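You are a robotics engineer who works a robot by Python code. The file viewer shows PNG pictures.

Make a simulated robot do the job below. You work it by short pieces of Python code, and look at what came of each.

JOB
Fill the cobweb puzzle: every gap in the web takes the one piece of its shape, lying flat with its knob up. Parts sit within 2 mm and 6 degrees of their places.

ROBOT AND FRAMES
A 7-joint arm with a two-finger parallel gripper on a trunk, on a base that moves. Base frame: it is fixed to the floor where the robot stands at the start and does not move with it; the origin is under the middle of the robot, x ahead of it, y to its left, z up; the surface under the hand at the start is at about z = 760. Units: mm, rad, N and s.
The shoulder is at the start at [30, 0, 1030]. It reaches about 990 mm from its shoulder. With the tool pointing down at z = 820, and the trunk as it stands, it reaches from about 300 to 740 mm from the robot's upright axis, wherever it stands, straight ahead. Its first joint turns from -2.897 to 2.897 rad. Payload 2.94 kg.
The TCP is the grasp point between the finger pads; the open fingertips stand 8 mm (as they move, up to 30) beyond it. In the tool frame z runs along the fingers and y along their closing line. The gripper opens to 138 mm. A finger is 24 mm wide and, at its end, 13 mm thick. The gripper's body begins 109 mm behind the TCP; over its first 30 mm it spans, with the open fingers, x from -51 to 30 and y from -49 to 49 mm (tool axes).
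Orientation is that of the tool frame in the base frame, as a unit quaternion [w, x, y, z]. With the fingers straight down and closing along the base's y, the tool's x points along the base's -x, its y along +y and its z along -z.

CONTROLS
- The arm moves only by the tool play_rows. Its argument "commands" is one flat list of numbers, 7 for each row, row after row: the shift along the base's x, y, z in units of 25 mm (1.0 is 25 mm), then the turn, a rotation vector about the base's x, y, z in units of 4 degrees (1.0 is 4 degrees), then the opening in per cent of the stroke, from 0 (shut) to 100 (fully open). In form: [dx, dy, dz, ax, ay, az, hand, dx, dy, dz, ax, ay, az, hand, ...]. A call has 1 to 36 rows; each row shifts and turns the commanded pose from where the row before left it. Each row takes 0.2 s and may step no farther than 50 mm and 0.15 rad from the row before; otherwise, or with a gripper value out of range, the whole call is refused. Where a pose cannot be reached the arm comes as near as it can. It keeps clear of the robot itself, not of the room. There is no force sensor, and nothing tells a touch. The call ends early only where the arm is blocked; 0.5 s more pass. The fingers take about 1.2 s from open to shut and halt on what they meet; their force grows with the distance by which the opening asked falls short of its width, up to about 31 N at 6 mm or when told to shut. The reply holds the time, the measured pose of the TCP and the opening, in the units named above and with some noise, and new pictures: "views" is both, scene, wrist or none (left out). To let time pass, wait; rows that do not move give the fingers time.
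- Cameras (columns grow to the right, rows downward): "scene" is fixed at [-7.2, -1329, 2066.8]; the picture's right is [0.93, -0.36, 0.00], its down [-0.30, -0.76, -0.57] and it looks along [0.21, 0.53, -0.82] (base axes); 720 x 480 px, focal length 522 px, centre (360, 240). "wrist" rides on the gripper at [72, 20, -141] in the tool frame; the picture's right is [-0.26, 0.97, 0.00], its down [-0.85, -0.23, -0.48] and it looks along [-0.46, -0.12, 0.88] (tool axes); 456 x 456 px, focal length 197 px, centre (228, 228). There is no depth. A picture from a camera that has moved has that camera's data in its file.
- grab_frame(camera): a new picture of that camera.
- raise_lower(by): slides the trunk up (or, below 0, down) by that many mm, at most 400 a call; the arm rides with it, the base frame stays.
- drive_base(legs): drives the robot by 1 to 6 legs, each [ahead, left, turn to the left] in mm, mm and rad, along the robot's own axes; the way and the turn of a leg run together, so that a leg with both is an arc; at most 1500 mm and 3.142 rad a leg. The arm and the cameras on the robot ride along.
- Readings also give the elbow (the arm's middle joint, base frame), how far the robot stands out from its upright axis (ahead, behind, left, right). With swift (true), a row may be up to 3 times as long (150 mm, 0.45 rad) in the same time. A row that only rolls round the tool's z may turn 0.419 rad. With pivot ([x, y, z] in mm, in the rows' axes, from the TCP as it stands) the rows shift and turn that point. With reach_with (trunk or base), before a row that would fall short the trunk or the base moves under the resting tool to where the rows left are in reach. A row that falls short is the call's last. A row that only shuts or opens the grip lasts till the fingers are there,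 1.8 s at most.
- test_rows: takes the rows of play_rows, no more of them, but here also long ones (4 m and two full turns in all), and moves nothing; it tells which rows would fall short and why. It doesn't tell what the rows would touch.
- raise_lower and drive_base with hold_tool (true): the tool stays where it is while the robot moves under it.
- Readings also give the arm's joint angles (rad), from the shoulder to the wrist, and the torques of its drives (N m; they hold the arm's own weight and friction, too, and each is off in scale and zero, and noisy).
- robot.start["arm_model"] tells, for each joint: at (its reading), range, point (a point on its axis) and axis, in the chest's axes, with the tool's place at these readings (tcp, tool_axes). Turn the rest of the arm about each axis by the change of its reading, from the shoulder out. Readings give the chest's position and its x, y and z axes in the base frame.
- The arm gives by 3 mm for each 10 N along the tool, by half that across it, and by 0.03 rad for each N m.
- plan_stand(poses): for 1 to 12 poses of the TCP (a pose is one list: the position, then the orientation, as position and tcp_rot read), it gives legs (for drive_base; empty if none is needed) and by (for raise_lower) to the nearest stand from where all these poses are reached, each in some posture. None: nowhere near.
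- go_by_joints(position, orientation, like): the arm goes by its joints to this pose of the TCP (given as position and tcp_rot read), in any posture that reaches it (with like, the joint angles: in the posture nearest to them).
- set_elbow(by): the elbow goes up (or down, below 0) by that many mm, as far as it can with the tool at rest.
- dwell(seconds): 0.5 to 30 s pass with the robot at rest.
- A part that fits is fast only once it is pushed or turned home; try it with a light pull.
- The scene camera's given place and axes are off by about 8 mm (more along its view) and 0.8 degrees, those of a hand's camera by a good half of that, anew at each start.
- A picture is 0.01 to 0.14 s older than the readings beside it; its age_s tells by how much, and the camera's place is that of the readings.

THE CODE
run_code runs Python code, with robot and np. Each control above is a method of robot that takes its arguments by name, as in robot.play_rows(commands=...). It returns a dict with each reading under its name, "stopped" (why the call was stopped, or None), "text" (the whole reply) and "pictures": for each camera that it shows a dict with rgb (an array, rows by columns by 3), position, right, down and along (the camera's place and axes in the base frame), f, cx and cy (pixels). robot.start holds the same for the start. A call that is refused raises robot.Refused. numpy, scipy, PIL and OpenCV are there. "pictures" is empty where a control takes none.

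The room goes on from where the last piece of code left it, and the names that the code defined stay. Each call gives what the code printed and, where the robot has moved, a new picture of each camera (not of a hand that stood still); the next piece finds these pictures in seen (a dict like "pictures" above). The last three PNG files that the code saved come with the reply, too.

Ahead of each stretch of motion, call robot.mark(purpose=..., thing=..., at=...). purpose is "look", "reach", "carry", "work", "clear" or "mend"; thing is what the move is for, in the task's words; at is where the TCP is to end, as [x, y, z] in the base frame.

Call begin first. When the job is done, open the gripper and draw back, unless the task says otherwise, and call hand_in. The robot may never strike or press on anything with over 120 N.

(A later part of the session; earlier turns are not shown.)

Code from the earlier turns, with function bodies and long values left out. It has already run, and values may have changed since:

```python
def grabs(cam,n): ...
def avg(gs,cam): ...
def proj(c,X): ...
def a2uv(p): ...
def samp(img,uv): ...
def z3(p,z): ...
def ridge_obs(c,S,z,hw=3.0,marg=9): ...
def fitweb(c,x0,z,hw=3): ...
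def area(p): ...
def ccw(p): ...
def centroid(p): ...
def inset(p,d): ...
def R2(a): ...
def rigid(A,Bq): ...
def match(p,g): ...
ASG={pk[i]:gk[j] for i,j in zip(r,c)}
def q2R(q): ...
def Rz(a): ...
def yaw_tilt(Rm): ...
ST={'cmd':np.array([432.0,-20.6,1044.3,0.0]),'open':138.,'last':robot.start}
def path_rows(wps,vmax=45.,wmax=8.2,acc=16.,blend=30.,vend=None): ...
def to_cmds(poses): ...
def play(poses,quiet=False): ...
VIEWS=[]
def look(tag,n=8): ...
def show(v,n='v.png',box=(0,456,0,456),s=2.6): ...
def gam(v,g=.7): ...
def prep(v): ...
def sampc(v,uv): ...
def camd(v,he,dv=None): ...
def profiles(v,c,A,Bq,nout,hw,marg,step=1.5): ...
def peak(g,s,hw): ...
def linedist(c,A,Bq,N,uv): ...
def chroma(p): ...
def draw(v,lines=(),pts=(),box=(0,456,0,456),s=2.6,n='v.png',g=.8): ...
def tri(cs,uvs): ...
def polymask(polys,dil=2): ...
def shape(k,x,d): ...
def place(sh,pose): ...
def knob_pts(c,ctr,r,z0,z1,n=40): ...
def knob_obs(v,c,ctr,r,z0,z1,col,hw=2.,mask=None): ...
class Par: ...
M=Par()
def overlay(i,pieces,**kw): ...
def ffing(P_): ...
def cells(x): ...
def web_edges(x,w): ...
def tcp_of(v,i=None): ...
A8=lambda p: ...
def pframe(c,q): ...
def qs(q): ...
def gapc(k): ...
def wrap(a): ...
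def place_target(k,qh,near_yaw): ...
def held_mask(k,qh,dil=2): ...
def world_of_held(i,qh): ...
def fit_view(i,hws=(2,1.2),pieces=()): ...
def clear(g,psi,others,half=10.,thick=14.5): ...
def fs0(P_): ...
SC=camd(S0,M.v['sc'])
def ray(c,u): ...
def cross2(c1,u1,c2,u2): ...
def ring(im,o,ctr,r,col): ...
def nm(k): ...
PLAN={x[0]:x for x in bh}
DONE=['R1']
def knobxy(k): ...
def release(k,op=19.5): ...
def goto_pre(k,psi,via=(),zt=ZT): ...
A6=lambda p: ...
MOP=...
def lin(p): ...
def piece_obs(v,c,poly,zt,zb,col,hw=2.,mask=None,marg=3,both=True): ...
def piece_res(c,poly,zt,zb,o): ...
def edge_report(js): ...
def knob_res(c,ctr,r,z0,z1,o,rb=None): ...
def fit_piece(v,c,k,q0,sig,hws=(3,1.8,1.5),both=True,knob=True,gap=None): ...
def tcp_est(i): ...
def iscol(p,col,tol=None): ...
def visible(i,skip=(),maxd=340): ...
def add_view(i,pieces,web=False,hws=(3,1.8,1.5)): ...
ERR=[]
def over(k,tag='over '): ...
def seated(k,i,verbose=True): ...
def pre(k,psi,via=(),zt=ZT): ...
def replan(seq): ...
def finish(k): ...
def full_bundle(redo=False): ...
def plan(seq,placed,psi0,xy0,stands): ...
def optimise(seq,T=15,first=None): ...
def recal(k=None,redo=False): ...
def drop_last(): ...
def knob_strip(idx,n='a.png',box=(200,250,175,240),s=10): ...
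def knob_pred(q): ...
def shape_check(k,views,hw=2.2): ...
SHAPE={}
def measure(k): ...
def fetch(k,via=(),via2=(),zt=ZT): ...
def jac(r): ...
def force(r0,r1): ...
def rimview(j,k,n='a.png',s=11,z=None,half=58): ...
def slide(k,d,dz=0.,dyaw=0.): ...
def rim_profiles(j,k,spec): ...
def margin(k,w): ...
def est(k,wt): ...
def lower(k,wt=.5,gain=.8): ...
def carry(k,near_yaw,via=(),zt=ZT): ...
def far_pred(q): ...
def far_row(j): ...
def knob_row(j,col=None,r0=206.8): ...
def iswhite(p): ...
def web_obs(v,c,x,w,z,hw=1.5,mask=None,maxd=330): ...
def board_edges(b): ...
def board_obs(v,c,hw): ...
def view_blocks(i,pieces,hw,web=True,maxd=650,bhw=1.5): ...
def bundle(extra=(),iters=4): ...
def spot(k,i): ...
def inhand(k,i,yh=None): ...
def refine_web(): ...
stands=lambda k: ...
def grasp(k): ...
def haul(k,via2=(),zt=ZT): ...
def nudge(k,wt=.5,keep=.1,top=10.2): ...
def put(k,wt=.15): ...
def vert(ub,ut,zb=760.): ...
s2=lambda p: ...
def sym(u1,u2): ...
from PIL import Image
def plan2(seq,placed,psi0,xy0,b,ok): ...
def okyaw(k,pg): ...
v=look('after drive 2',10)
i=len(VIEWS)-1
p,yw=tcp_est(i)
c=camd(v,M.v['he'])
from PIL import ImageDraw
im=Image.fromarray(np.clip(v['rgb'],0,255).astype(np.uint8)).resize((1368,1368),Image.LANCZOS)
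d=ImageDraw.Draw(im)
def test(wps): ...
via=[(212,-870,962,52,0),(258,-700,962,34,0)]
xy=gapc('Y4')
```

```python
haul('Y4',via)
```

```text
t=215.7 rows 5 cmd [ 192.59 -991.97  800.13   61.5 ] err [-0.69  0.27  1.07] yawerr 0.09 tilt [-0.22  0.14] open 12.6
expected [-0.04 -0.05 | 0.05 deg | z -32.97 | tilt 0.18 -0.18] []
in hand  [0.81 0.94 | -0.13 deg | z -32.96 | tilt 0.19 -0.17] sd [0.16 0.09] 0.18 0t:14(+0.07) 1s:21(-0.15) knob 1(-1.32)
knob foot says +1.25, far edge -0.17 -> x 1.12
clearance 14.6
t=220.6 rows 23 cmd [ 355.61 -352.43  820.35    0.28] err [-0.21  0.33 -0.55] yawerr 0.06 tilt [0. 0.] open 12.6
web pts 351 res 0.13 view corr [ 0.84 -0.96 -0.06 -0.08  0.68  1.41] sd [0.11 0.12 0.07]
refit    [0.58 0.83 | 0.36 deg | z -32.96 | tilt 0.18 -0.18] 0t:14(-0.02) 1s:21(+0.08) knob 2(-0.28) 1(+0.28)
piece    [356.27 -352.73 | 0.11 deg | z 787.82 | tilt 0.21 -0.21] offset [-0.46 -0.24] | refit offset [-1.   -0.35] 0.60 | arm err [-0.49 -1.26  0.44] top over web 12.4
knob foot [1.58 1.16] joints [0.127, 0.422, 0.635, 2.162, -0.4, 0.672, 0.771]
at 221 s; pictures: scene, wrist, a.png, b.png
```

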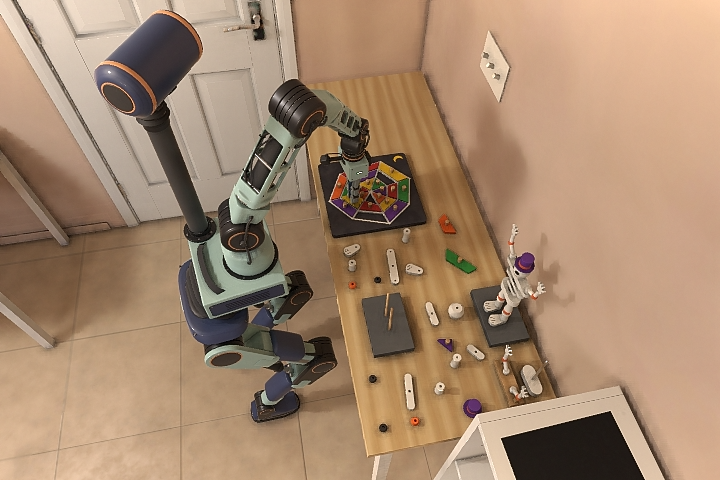

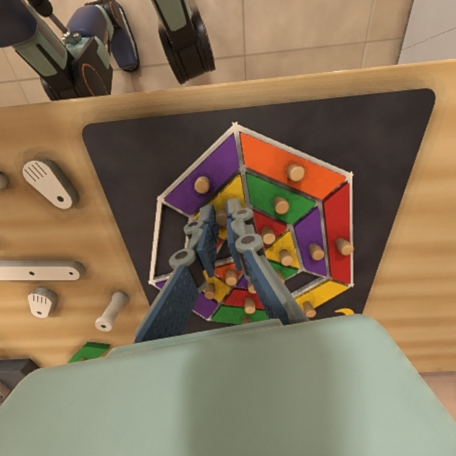

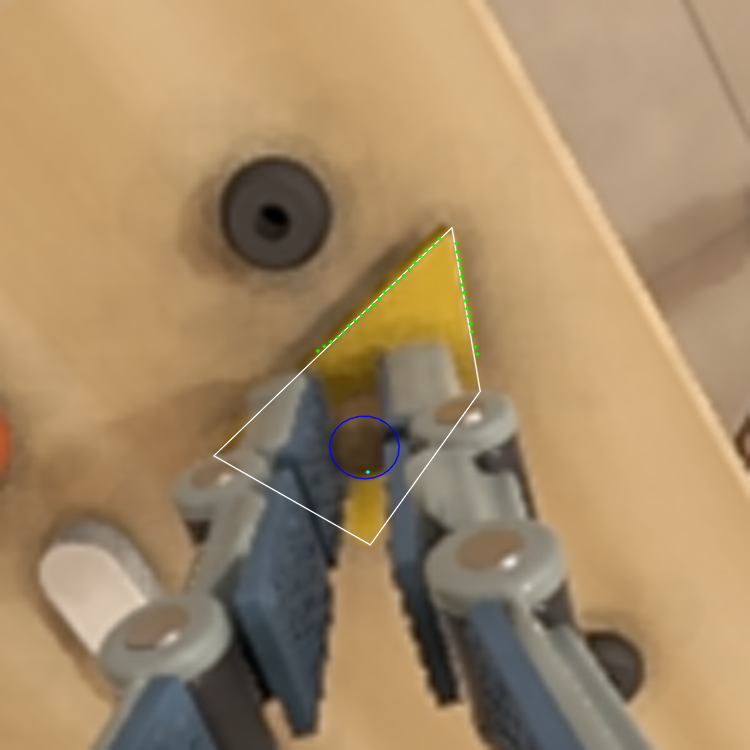

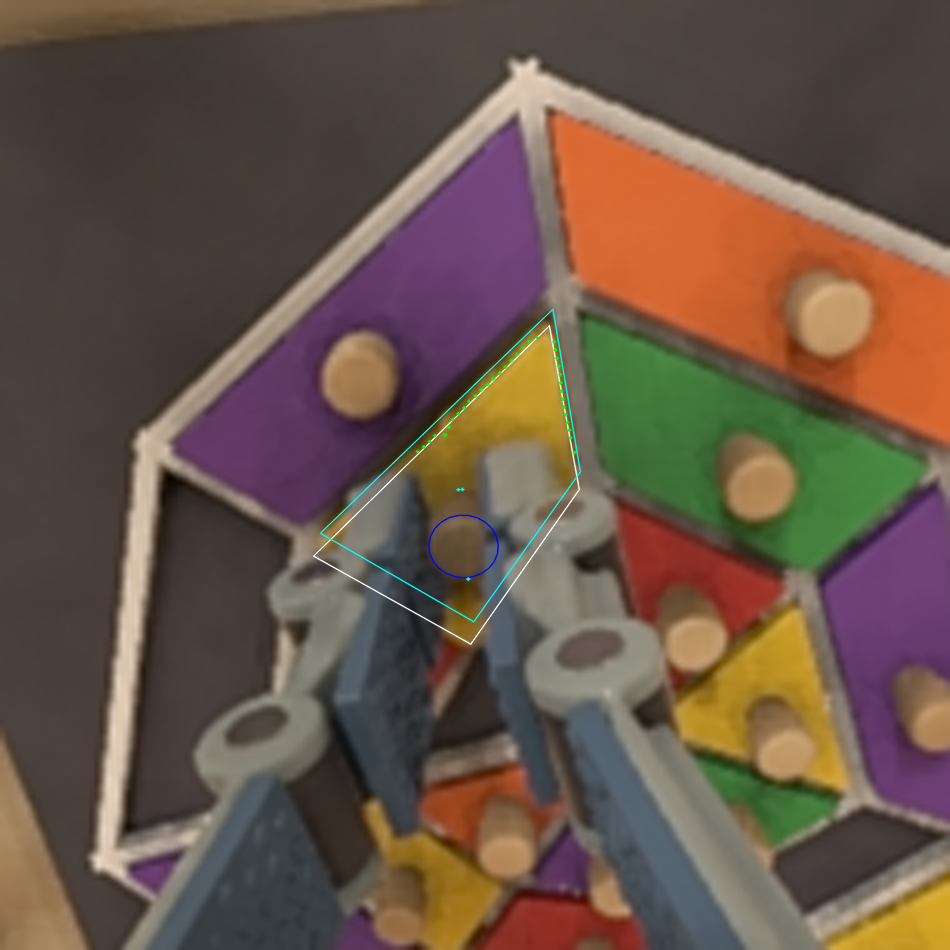

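```python
put('Y4',.35)
```

```text
margin -0.27
nudge [ 0.58  0.25 -2.24 -0.24]
web pts 350 res 0.13 view corr [ 0.28 -0.01  0.29 -1.02 -0.78  0.3 ] sd [0.11 0.12 0.07]
refit    [0.57 0.79 | 0.23 deg | z -32.96 | tilt 0.18 -0.17] 0t:14(+0.01) 1s:21(+0.09) knob 1(+0.34)
piece    [356.42 -352.61 | 0.17 deg | z 785.76 | tilt 0.21 -0.27] offset [-0.31 -0.13] | refit offset [-0.86 -0.27] 0.53 | arm err [-0.96 -1.39  0.61] top over web 10.4
margin -0.10
step [ 0.33  0.11 -7.07 -0.19] force [ 0.07 -0.3   1.28]
web pts 361 res 0.14 view corr [ 0.33 -0.98 -0.68 -0.83  1.9   0.6 ] sd [0.1  0.11 0.06]
refit    [0.90 0.61 | -0.28 deg | z -32.96 | tilt 0.19 -0.16] 0t:12(-0.01) 1s:20(+0.18) knob 1(+0.10)
piece    [357.24 -352.57 | -0.38 deg | z 779.23 | tilt 0.22 -0.23] offset [ 0.51 -0.08] | refit offset [ 0.29 -0.41] -0.53 | arm err [-0.44 -1.46  1.15] top over web 3.8
SEATED
at 223 s; pictures: scene, wrist, b.png, c.png
```

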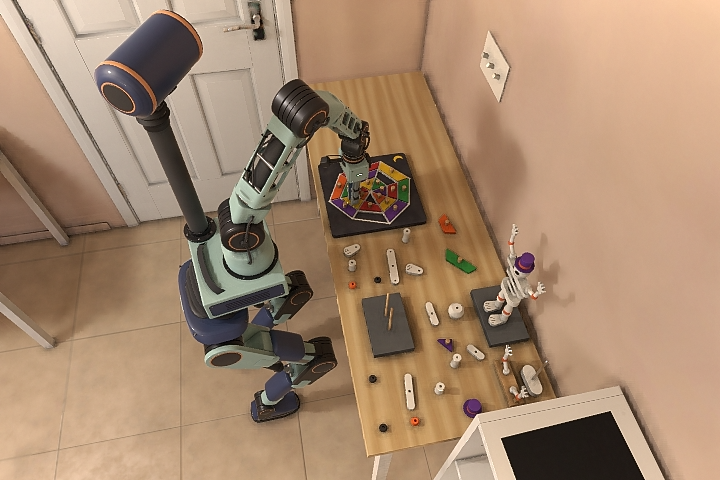

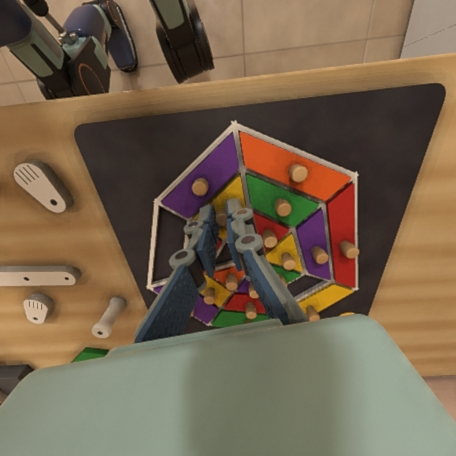

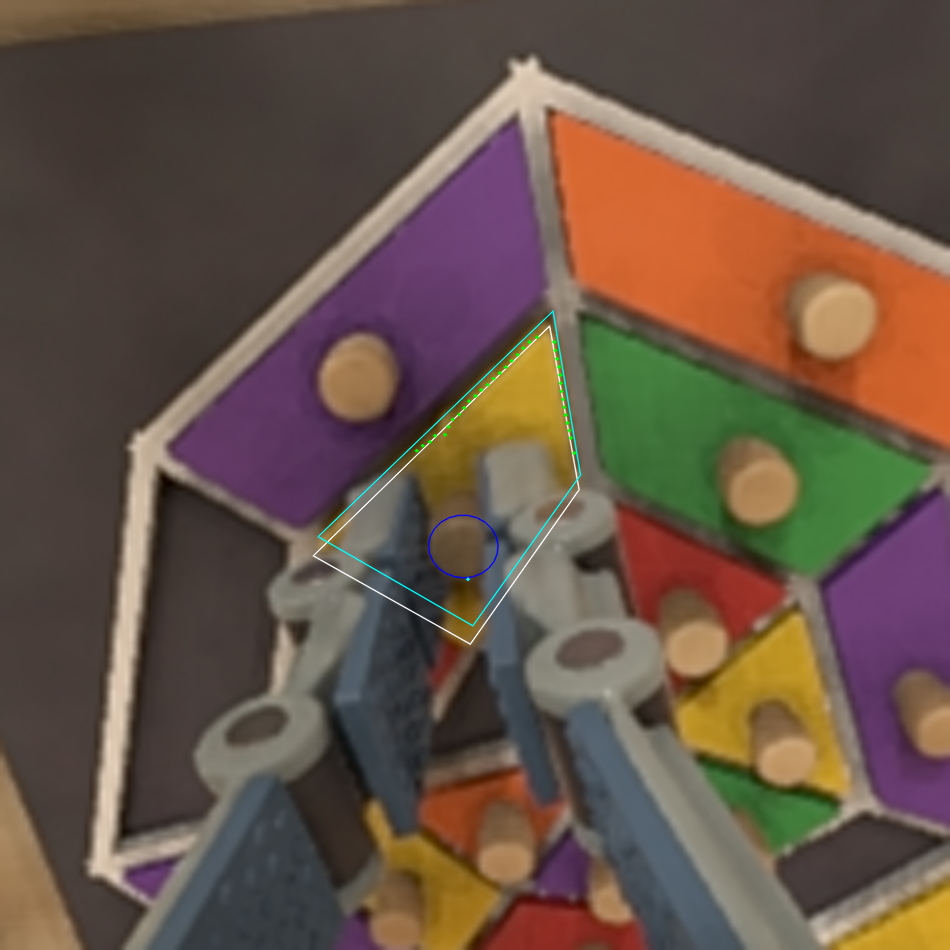

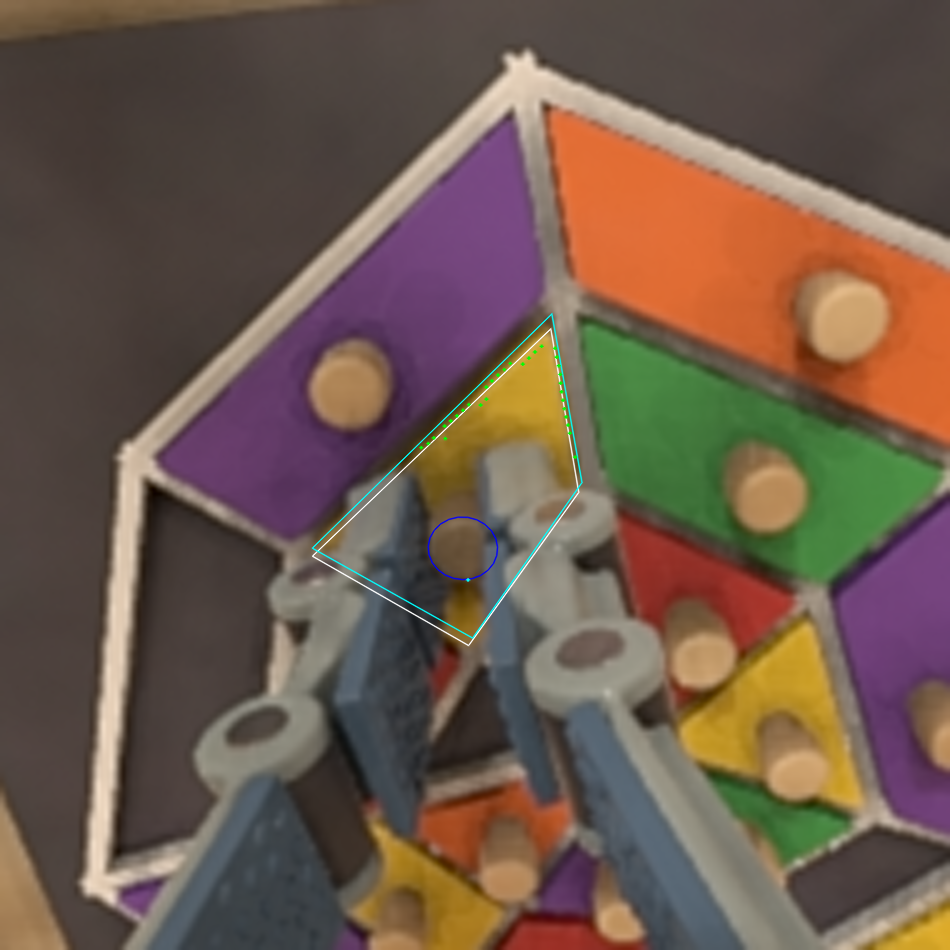

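```python
finish('Y4'); fetch('O4')
```

```text
t=225.6 rows 10 cmd [ 597.49 -532.06  846.      2.  ] err [-0.19 -1.24  1.2 ] yawerr -0.05 tilt [0.34 0.23] open 27.7
moved by [-0.01  0.02 -0.  ] view [ 0.4  -0.13  0.2   0.14 -2.37  0.14] ['O4', 'G4']
O4 planned (2, 1) turn 25.8 edge pts [35 48 40 60] best [(0.2, (2, 1), 25.8), (14.02, (2, 1), -154.1), (15.05, (5, 2), -118.2)]
t=227.5 rows 5 cmd [ 597.4  -531.63  799.93    2.  ] err [-1.3  -0.57  0.77] yawerr 0.06 tilt [ 0.12 -0.11] open 12.7
expected [1.10 0.02 | -27.79 deg | z -33.05 | tilt -0.23 0.09] ['G4']
in hand  [1.52 0.57 | -27.74 deg | z -33.01 | tilt -0.24 0.11] sd [0.13 0.09] 0.17 0t:7(+0.21) 1t:3(+0.08) 2s:16(+0.08) 3s:10(-0.40) knob 3(-0.22)
knob foot says +0.31, far edge +0.98 -> x 1.60
clearance 16.4
t=230.5 rows 13 cmd [ 487.14 -295.89  820.4    27.89] err [ 0.16 -0.81  0.7 ] yawerr 0.13 tilt [0.22 0.06] open 12.7
web pts 519 res 0.10 view corr [ 0.63  0.02  1.06 -0.58  1.69  0.32] sd [0.1  0.1  0.02]
refit    [1.75 0.67 | -27.35 deg | z -32.99 | tilt -0.25 0.13] 0t:7(+0.13) 1t:3(+0.13) 2s:16(+0.14) 3s:10(-0.21) knob 4(-0.07)
piece    [488.73 -295.75 | 0.07 deg | z 787.89 | tilt -0.03 -0.07] offset [0.92 0.11] | refit offset [1.01 0.26] 0.45 | arm err [ 0.41 -1.24  0.5 ] top over web 12.5
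knob foot [0.87 0.93] joints [0.045, 0.756, 0.665, 1.634, -0.546, 0.944, 0.321]
Y4 off [-0.3  -1.08] turn -0.1 dz -2.4 (1.1) tilt [-1.46 -0.57] 0s:14(-0.27) 2t:39(-0.00) 3s:33(+0.03) knob 2(+0.27) 4(-0.23)
at 231 s; pictures: scene, wrist, p.png, a.png, b.png
```

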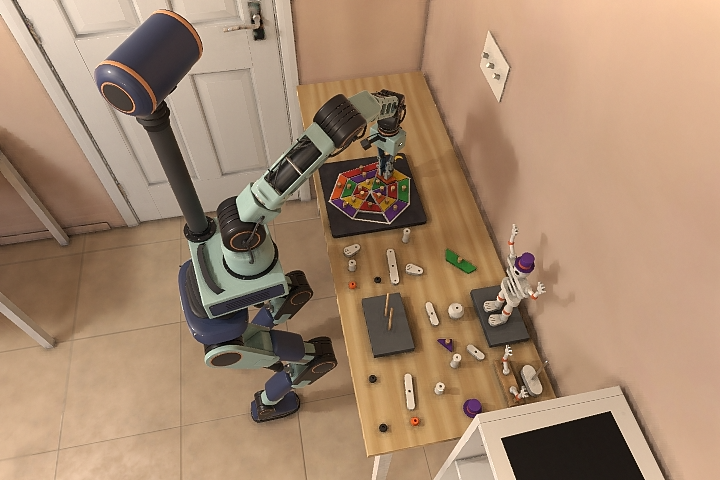

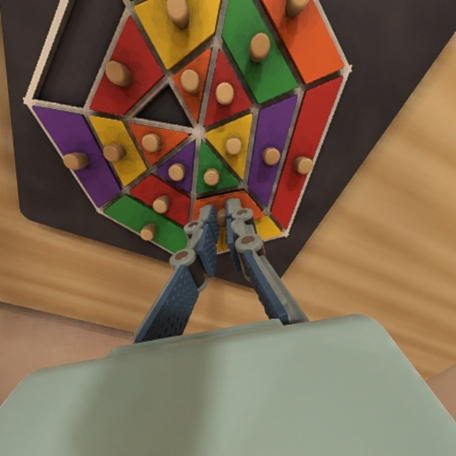

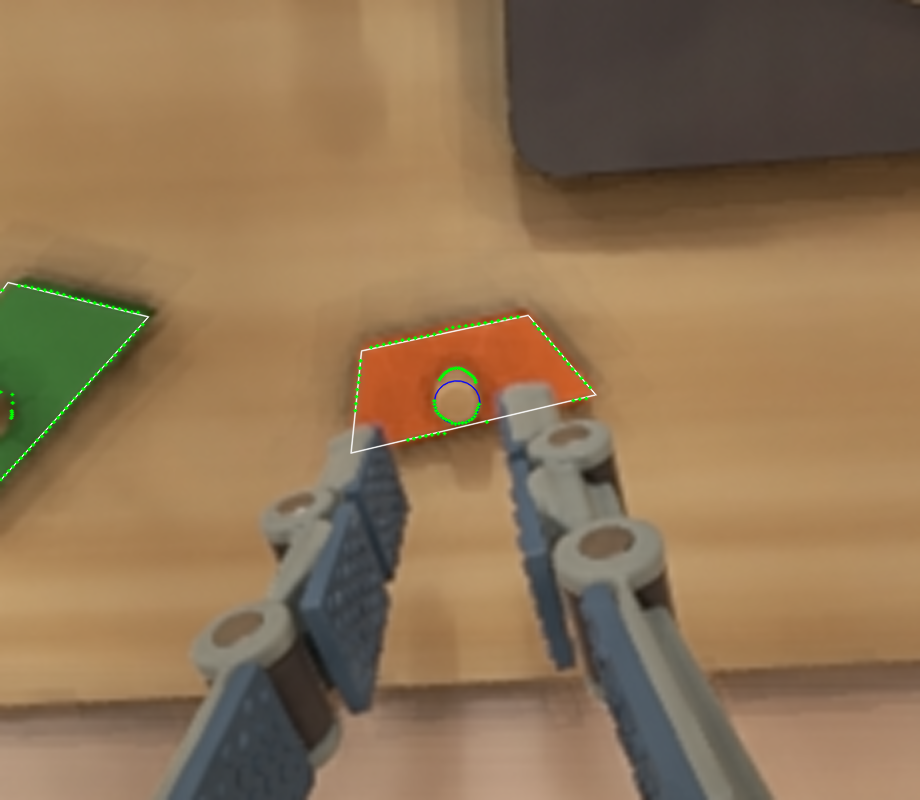

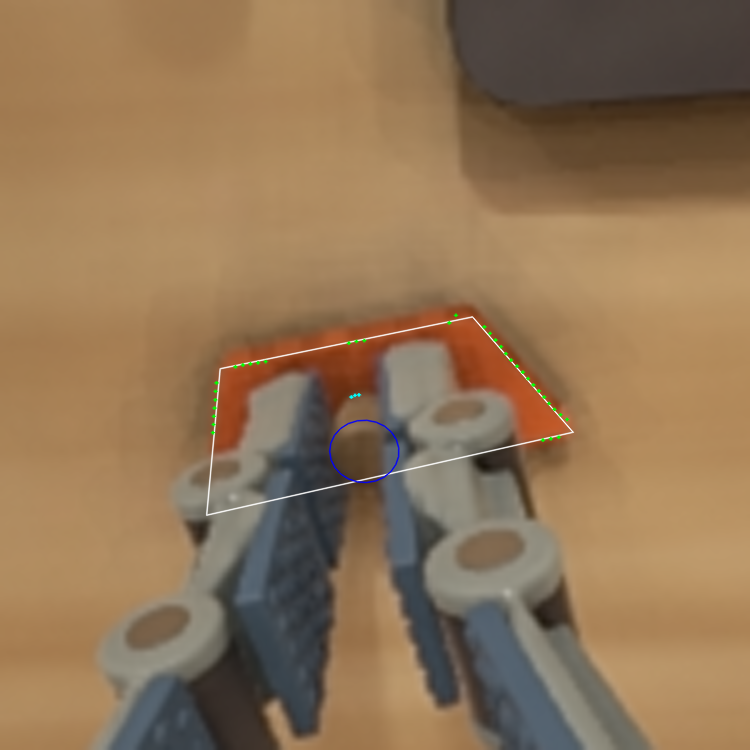

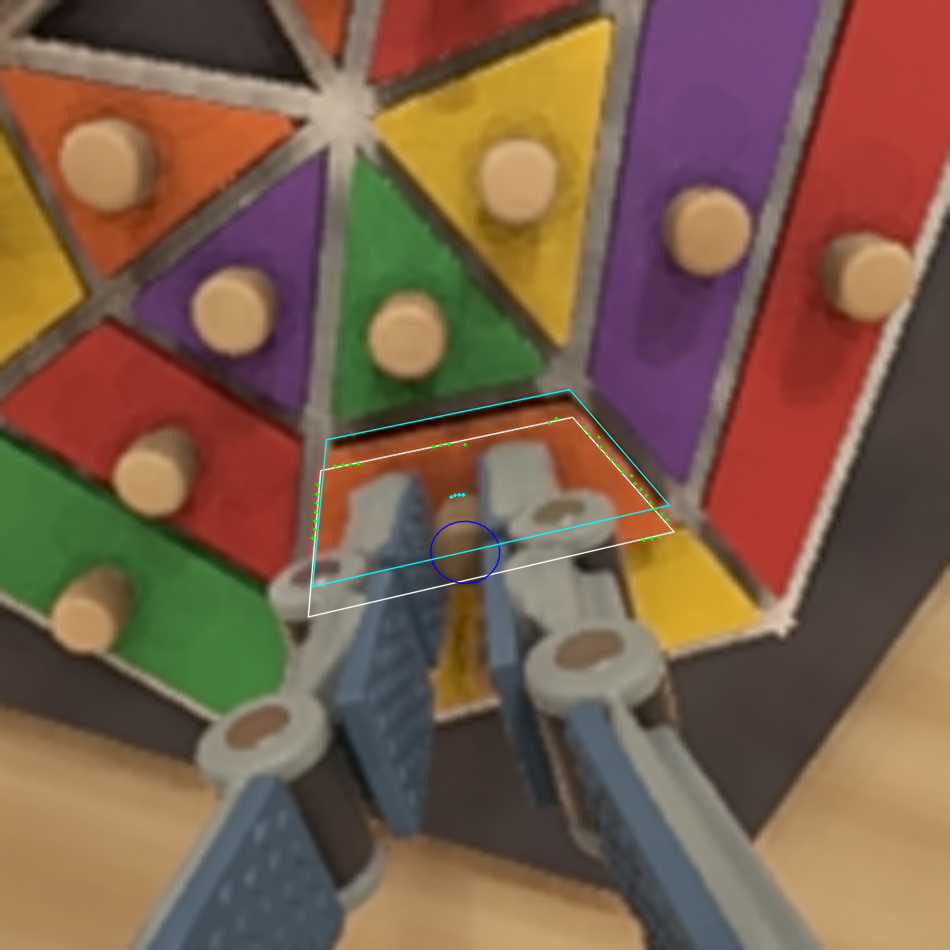

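```python
put('O4',.15)
```

```text
margin -0.36
nudge [-0.84 -0.12 -2.31 -0.11]
web pts 517 res 0.11 view corr [ 1.47 -0.83 -0.02  1.46  0.54  2.29] sd [0.1  0.11 0.02]
refit    [1.79 0.76 | -27.24 deg | z -32.99 | tilt -0.25 0.12] 0t:7(+0.15) 1t:3(+0.21) 2s:16(+0.27) 3s:10(-0.33) knob 5(+0.05)
piece    [487.48 -296.32 | 0.08 deg | z 785.90 | tilt -0.05 -0.08] offset [-0.33 -0.46] | refit offset [-0.24 -0.2 ] 0.58 | arm err [-0.01 -1.7   0.83] top over web 10.5
margin 0.09
step [ 0.2   0.27 -7.   -0.1 ] force [ 0.66  0.1  -0.84]
web pts 520 res 0.10 view corr [ 0.3  -0.88 -0.2   0.87  0.96 -0.41] sd [0.09 0.1  0.02]
refit    [1.17 0.63 | -27.94 deg | z -33.01 | tilt -0.24 0.09] 0t:8(+0.04) 1t:3(+0.17) 2s:16(+0.02) 3s:15(-0.03)
piece    [488.32 -295.83 | 0.10 deg | z 778.78 | tilt -0.10 -0.05] offset [0.52 0.03] | refit offset [ 0.11 -0.11] -0.10 | arm err [ 0.65 -1.44  0.7 ] top over web 3.4
SEATED
at 233 s; pictures: scene, wrist, b.png, c.png
```

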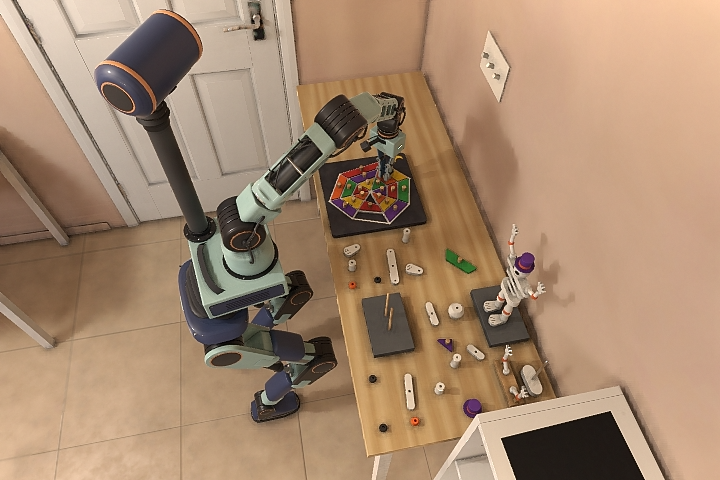

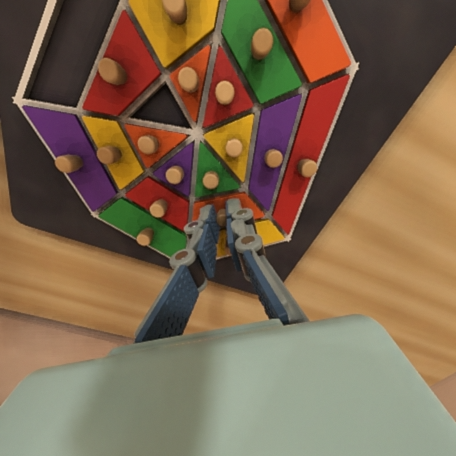

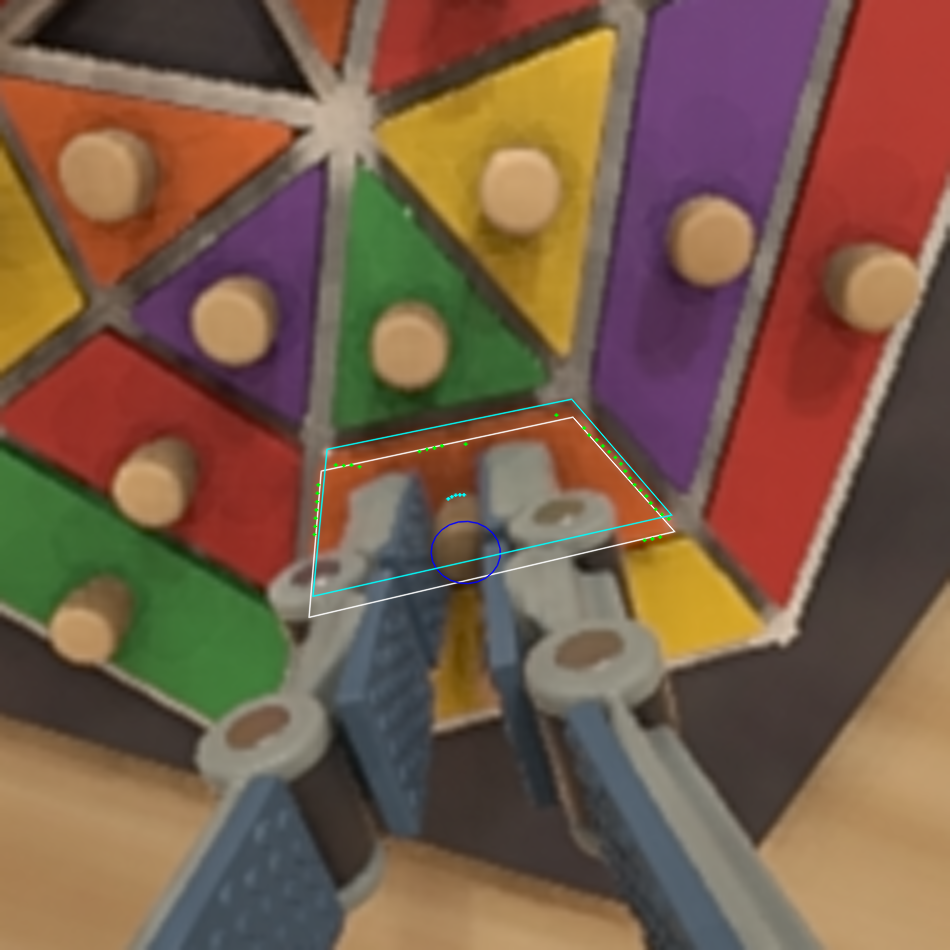

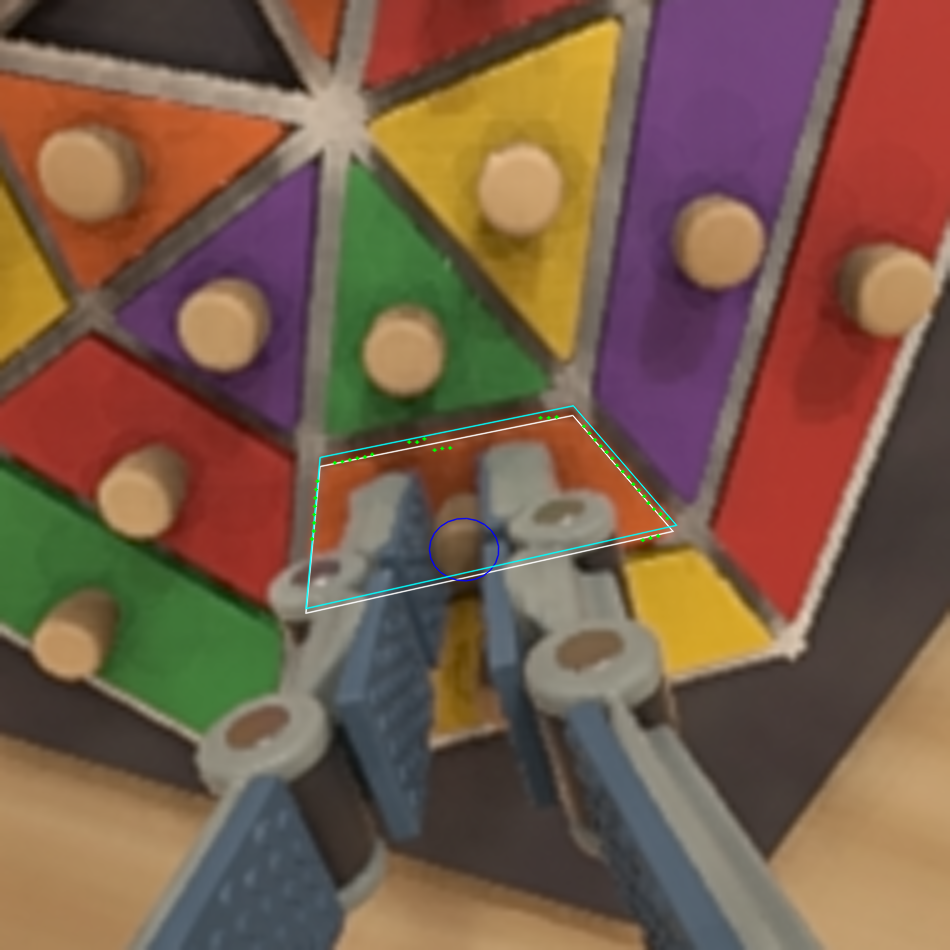

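```python
print(ST['last']['elbow'],ST['last']['joint angles'],M.v['pG4'])
am=robot.start['arm_model']; print(am)
gs=grabs('scene',8); vs=avg(gs,'scene')
im=Image.fromarray(np.clip(vs['rgb'],0,255).astype(np.uint8)).crop((320,60,580,360)).resize((1040,1200),Image.LANCZOS); d=ImageDraw.Draw(im)
def P2(P): u=proj(SC,np.array(P,float)); return [(4*(a+.5-320),4*(b+.5-60)) for a,b in u]
a=np.linspace(0,2*np.pi,40)
for ctr,col in((M.v['pG4'][:2],(0,255,255)),(ST['cmd'][:2],(255,255,0))):
  for z in(920,1000,1080,1140):
    d.line(P2(np.c_[ctr[0]+60*np.cos(a),ctr[1]+60*np.sin(a),np.full(40,z)]),fill=col)
for P in[(604,-780,1078),(610,-789,1010)]:
    (x,y),=P2([P]); d.ellipse([x-4,y-4,x+4,y+4],outline=(255,0,0),width=2)
im.save('a.png')
j=[n for n,w in enumerate(VIEWS) if w.get('tag')=='pre O4'][-1]; w=VIEWS[j]
im=Image.fromarray(np.clip(w['rgb'],0,255).astype(np.uint8)).resize((912,912),Image.LANCZOS); im.save('b.png')
```

```text
[268.4, -500.3, 1270.1] [0.038, 0.768, 0.654, 1.639, -0.555, 0.925, 0.328] [ 571.98 -668.41    2.6 ]
{'at': [0.02496, 0.06632, -0.02775, 1.80345, 0.00192, 1.272, -0.05306], 'range': [[-2.86234, 2.86234], [-1.46608, 2.05949], [-2.56563, 2.56563], [0.03491, 2.56563], [-2.86234, 2.86234], [-2.00713, 2.00713], [-3.00197, 3.00197]], 'point': [[30.0, 0.0, -140.0], [30.0, 0.0, 0.0], [37.2, -0.2, 107.8], [87.9, -2.4, 356.9], [204.9, -8.6, 356.6], [432.0, -20.6, 286.6], [432.0, -20.6, 216.6]], 'axis': [[0.0, 0.0, -1.0], [0.025, 0.9997, 0.0], [0.0663, -0.0017, 0.9978], [0.0526, 0.9986, -0.0018], [0.9543, -0.0508, -0.2945], [0.0531, 0.9986, 0.0], [-0.0001, 0.0, -1.0]], 'slides': [False, False, False, False, False, False, False], 'tcp': [432.0, -20.6, 14.6], 'tool_axes': [[-1.0, 0.0, 0.0001], [0.0, 1.0, 0.0], [-0.0001, 0.0, -1.0]]}
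at 233 s; pictures: a.png, b.png
```

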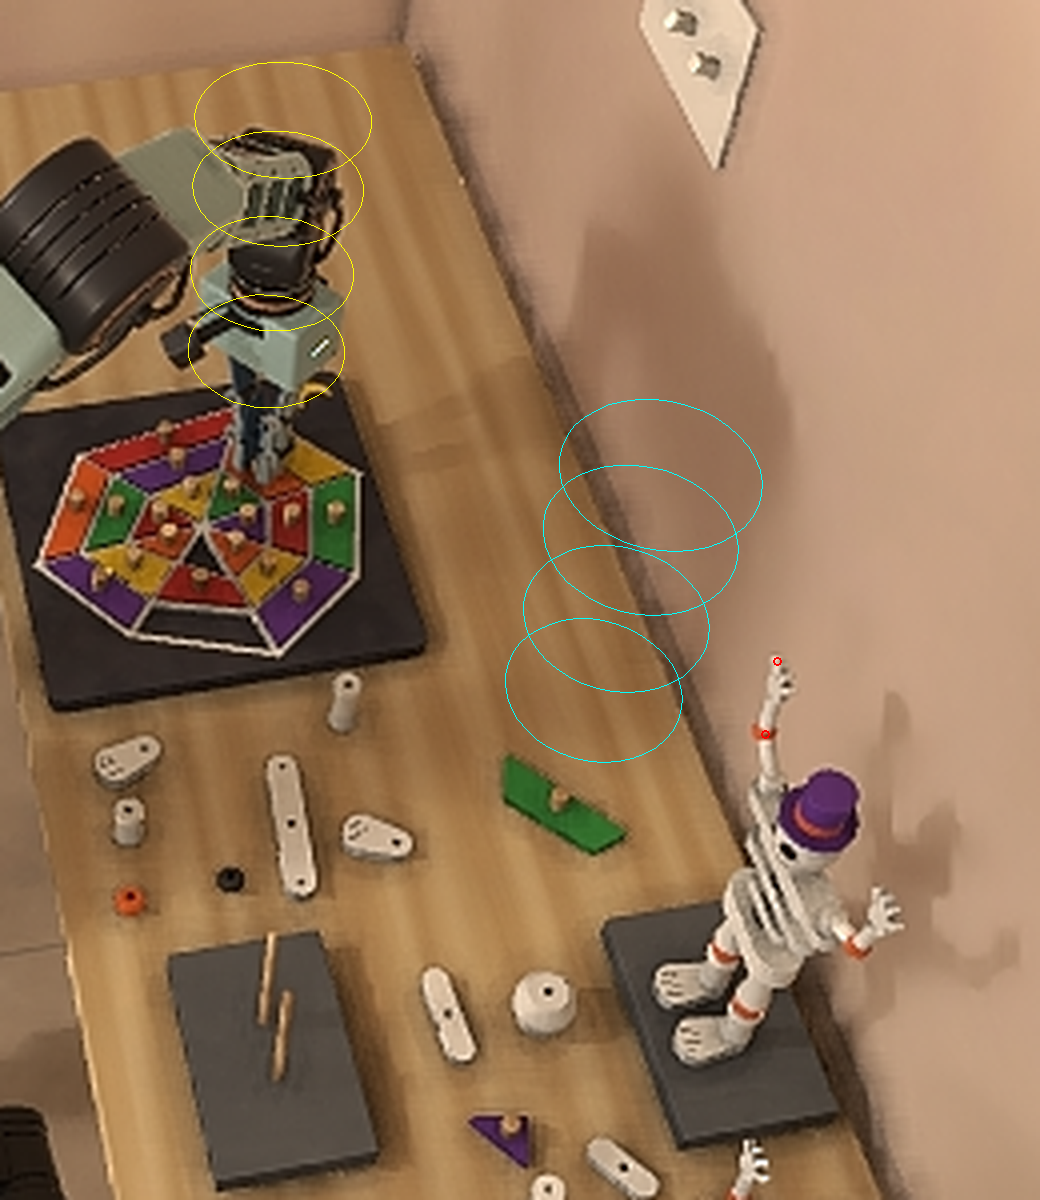

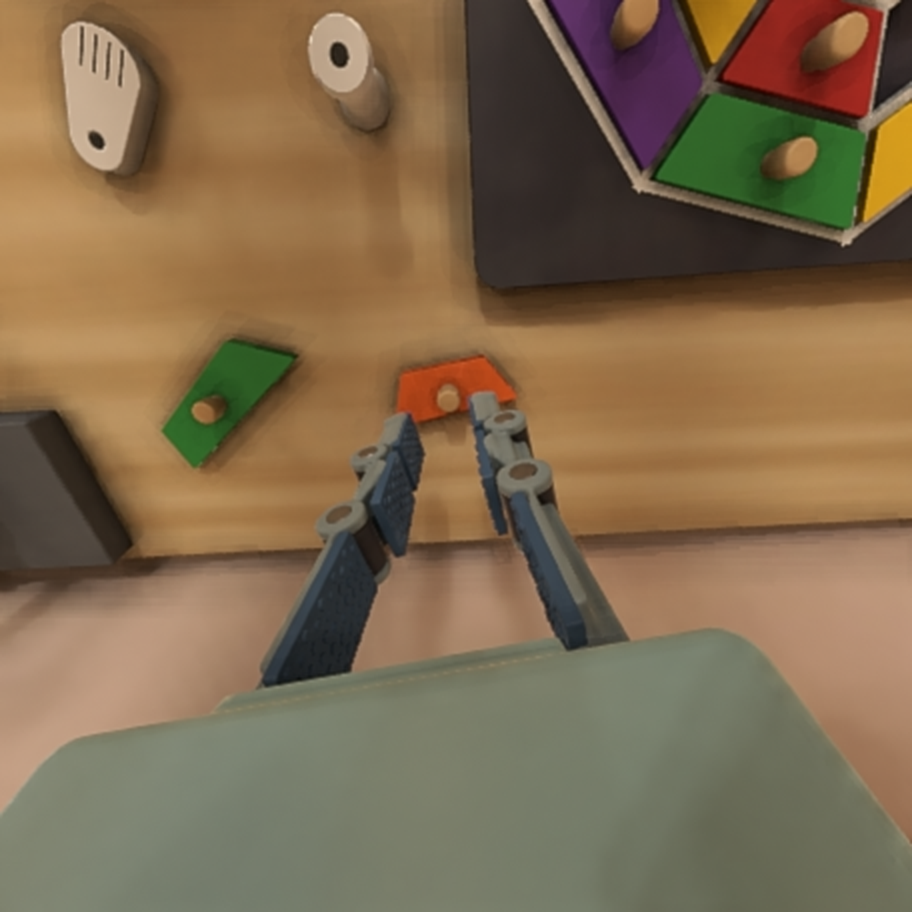

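```python
finish('O4'); pre('G4',PLAN['G4'][1]); print(ST['last']['elbow'])
```

```text
t=236.0 rows 12 cmd [ 571.98 -668.41  846.     53.  ] err [ 1.72 -1.89  1.4 ] yawerr 0.34 tilt [-0.15  0.31] open 28.1
moved by [-0.01  0.01  0.  ] view [ 0.3  -0.03 -0.2  -0.3  -1.2  -0.58] ['G4']
G4 planned (5, 2) turn -148.8 edge pts [ 42 118  55 112] best [(0.25, (5, 2), -148.8), (15.64, (5, 2), 31.2), (99.0, (5, 0), 0.0)]
[242.4, -684.0, 1235.5]
at 236 s; pictures: scene, wrist, p.png
```

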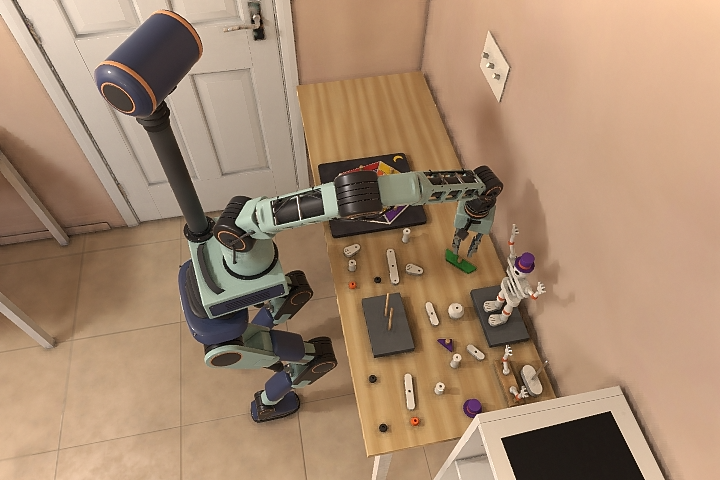

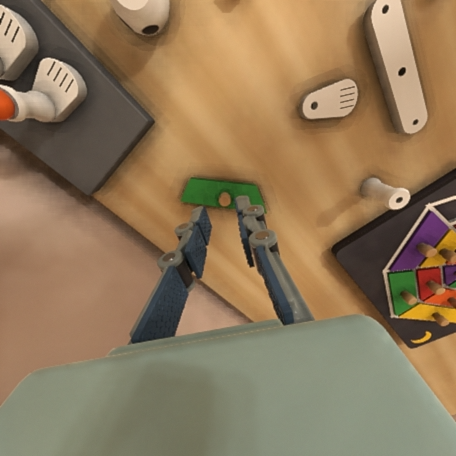

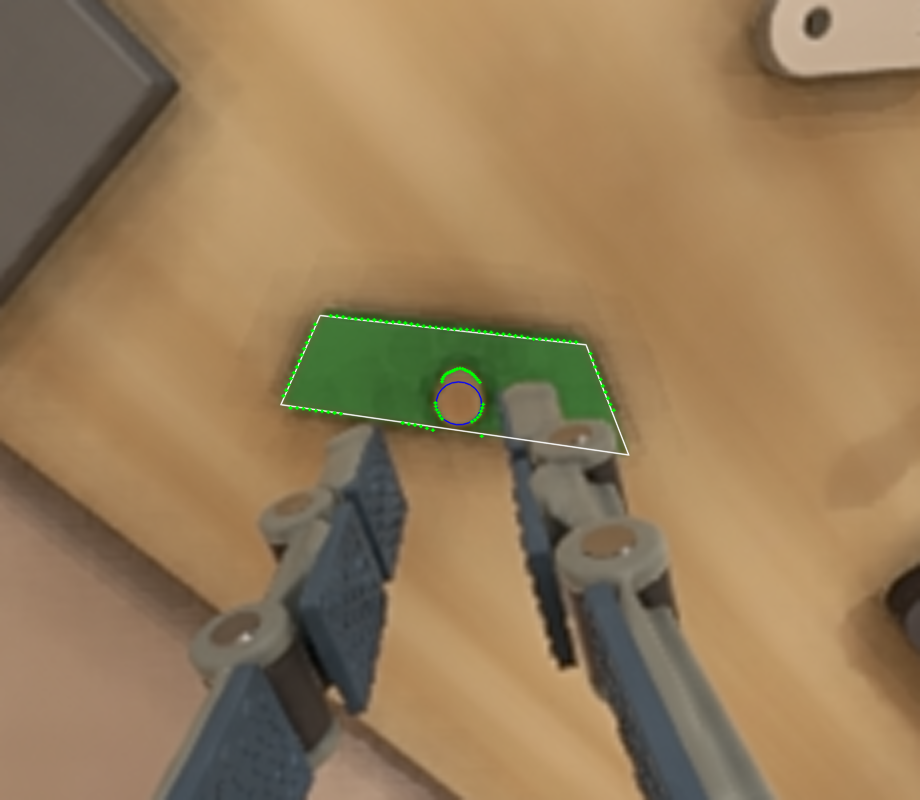

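```python
g=gapc('G4'); via=[(g[0]+6,g[1]-8,880,-92,0)]
t=test([(572,-668,879,53,0)]+via+[(*g,820,-96,0)])
assert 'every row' in t['text']
haul('G4',via,875)
```

```text
22 every row is in reach
t=237.7 rows 5 cmd [ 571.73 -667.9   799.68   53.  ] err [0.67 0.2  2.22] yawerr 0.23 tilt [-0.26  0.26] open 12.7
expected [0.35 0.44 | 95.69 deg | z -33.70 | tilt -0.11 -0.22] []
in hand  [0.22 0.83 | 95.83 deg | z -33.62 | tilt -0.14 -0.34] sd [0.07 0.07] 0.10 0t:15(+0.08) 1t:19(+0.25) 2t:19(+0.14) 3s:38(+0.34) knob 6(-0.35)
knob foot says -0.00, far edge +0.69 -> x 0.22
clearance 16.4
t=243.3 rows 26 cmd [ 386.62 -424.08  821.01  -95.68] err [0.38 0.38 1.59] yawerr 0.25 tilt [ 0.08 -0.08] open 12.7
web pts 320 res 0.10 view corr [-0.15 -0.29 -0.42 -0.65 -2.21  0.38] sd [0.13 0.18 0.04]
refit    [0.46 0.56 | 95.89 deg | z -33.50 | tilt -0.16 -0.41] 0t:15(+0.21) 1t:18(+0.15) 2t:19(+0.15) 3s:37(-0.03) knob 4(-0.10)
piece    [387.02 -424.54 | 0.13 deg | z 788.98 | tilt -0.26 0.00] offset [-0.19  1.17] | refit offset [-0.48  0.96] 0.19 | arm err [-0.52 -0.18  1.61] top over web 13.6
knob foot [0.65 0.68] joints [0.082, 0.38, 0.351, 2.138, -0.211, 0.651, 2.075]
at 243 s; pictures: scene, wrist, a.png, b.png
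```

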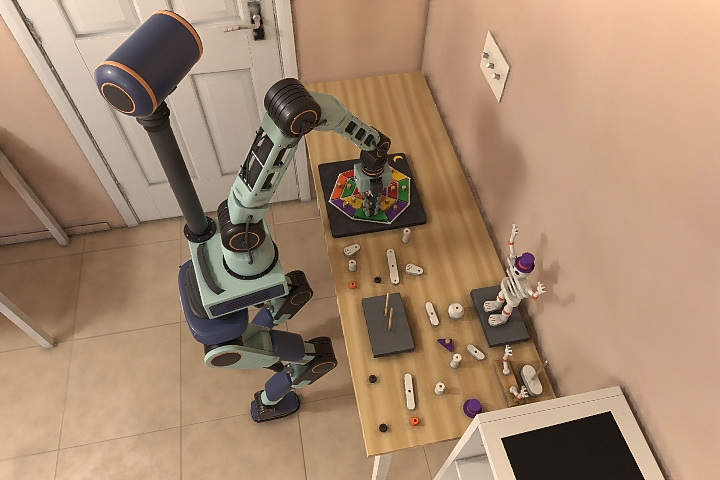

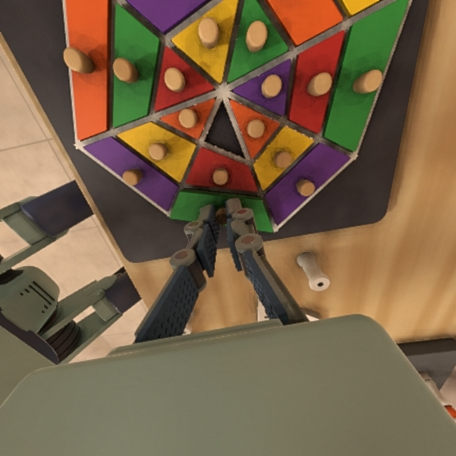

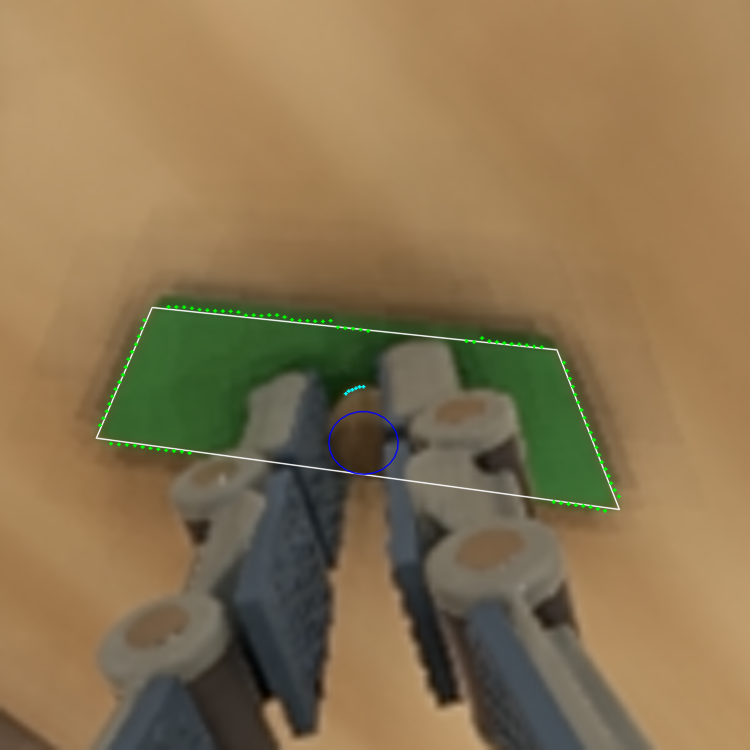

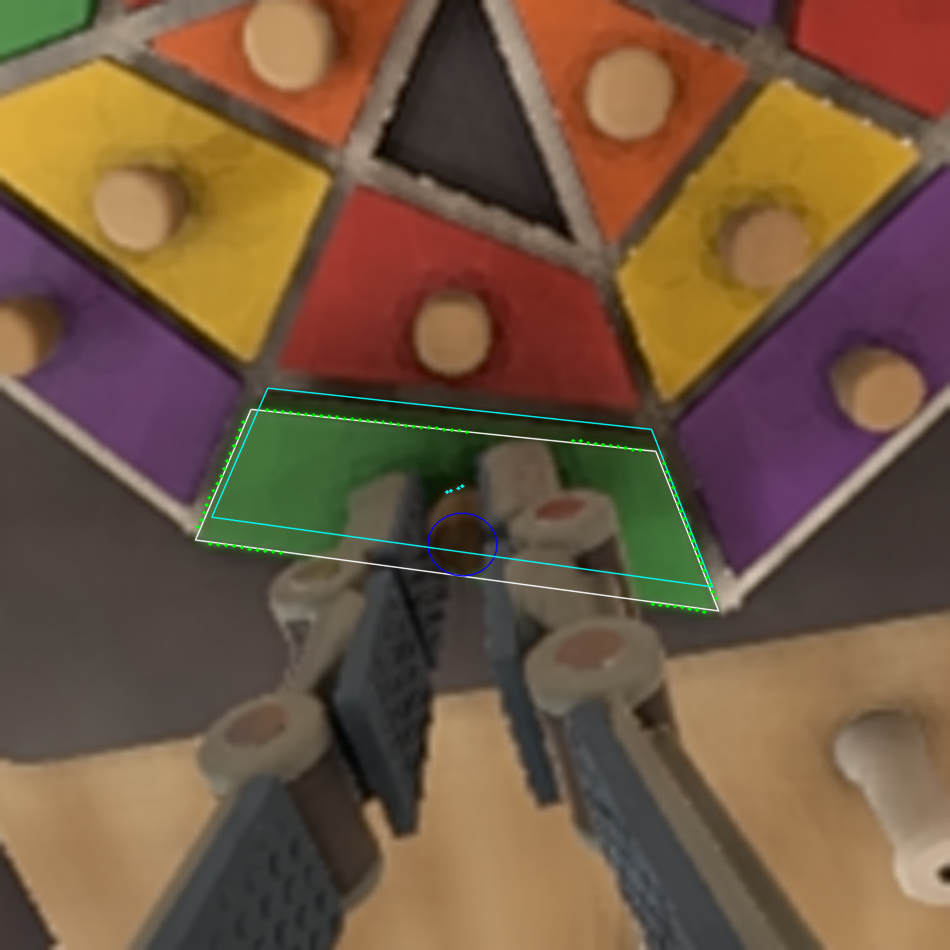

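```python
put('G4',.4)
```

```text
margin -0.40
nudge [ 0.28 -0.98 -3.45 -0.13]
web pts 341 res 0.11 view corr [-0.27 -0.85 -0.65  0.53 -0.01 -0.39] sd [0.12 0.15 0.03]
refit    [0.48 0.63 | 95.89 deg | z -33.51 | tilt -0.16 -0.44] 0t:15(+0.18) 1t:18(+0.16) 2t:19(+0.11) 3s:36(-0.02) knob 5(-0.14)
piece    [387.83 -425.08 | 0.16 deg | z 785.96 | tilt -0.25 0.00] offset [0.61 0.63] | refit offset [0.39 0.4 ] 0.22 | arm err [0.02 0.24 2.02] top over web 10.6
margin -0.21
nudge [-0.23 -0.28 -1.02 -0.09]
web pts 357 res 0.10 view corr [ 0.58 -0.21 -1.11  0.87  0.45  1.  ] sd [0.12 0.15 0.03]
refit    [0.46 0.60 | 95.88 deg | z -33.50 | tilt -0.16 -0.44] 0t:15(+0.19) 1t:18(+0.16) 2t:19(+0.14) 3s:37(-0.03) knob 5(-0.19)
piece    [386.82 -424.94 | 0.14 deg | z 784.71 | tilt -0.25 0.01] offset [-0.4   0.77] | refit offset [-0.65  0.56] 0.19 | arm err [-0.75  0.67  1.78] top over web 9.3
margin -0.23
nudge [ 0.17 -0.26  0.   -0.08]
web pts 326 res 0.10 view corr [-0.64  0.82 -0.18  2.13 -1.73  0.15] sd [0.12 0.17 0.03]
refit    [0.50 0.62 | 95.87 deg | z -33.51 | tilt -0.16 -0.42] 0t:15(+0.17) 1t:18(+0.15) 2t:19(+0.11) 3s:36(-0.04) knob 5(-0.12)
piece    [387.04 -425.41 | -0.35 deg | z 784.63 | tilt -0.27 0.00] offset [-0.17  0.3 ] | refit offset [-0.42  0.05] -0.31 | arm err [-0.72  0.46  1.72] top over web 9.2
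margin 0.11
step [ 0.18 -0.13 -4.87  0.22] force [-3.16  0.64  4.78]
web pts 324 res 0.11 view corr [-0.48  0.48  0.52  1.61 -1.71  0.2 ] sd [0.12 0.18 0.04]
refit    [0.75 0.91 | 95.54 deg | z -33.47 | tilt -0.17 -0.60] 0t:15(+0.16) 1t:19(+0.62) 2t:19(+0.17) 3s:37(+0.22) knob 5(+0.20)
piece    [387.53 -425.75 | 0.19 deg | z 780.96 | tilt -0.28 0.01] offset [ 0.32 -0.04] | refit offset [ 0.35 -0.57] -0.10 | arm err [-0.4   0.25  2.92] top over web 5.6
NOT SEATED
at 247 s; pictures: scene, wrist, b.png, c.png
```

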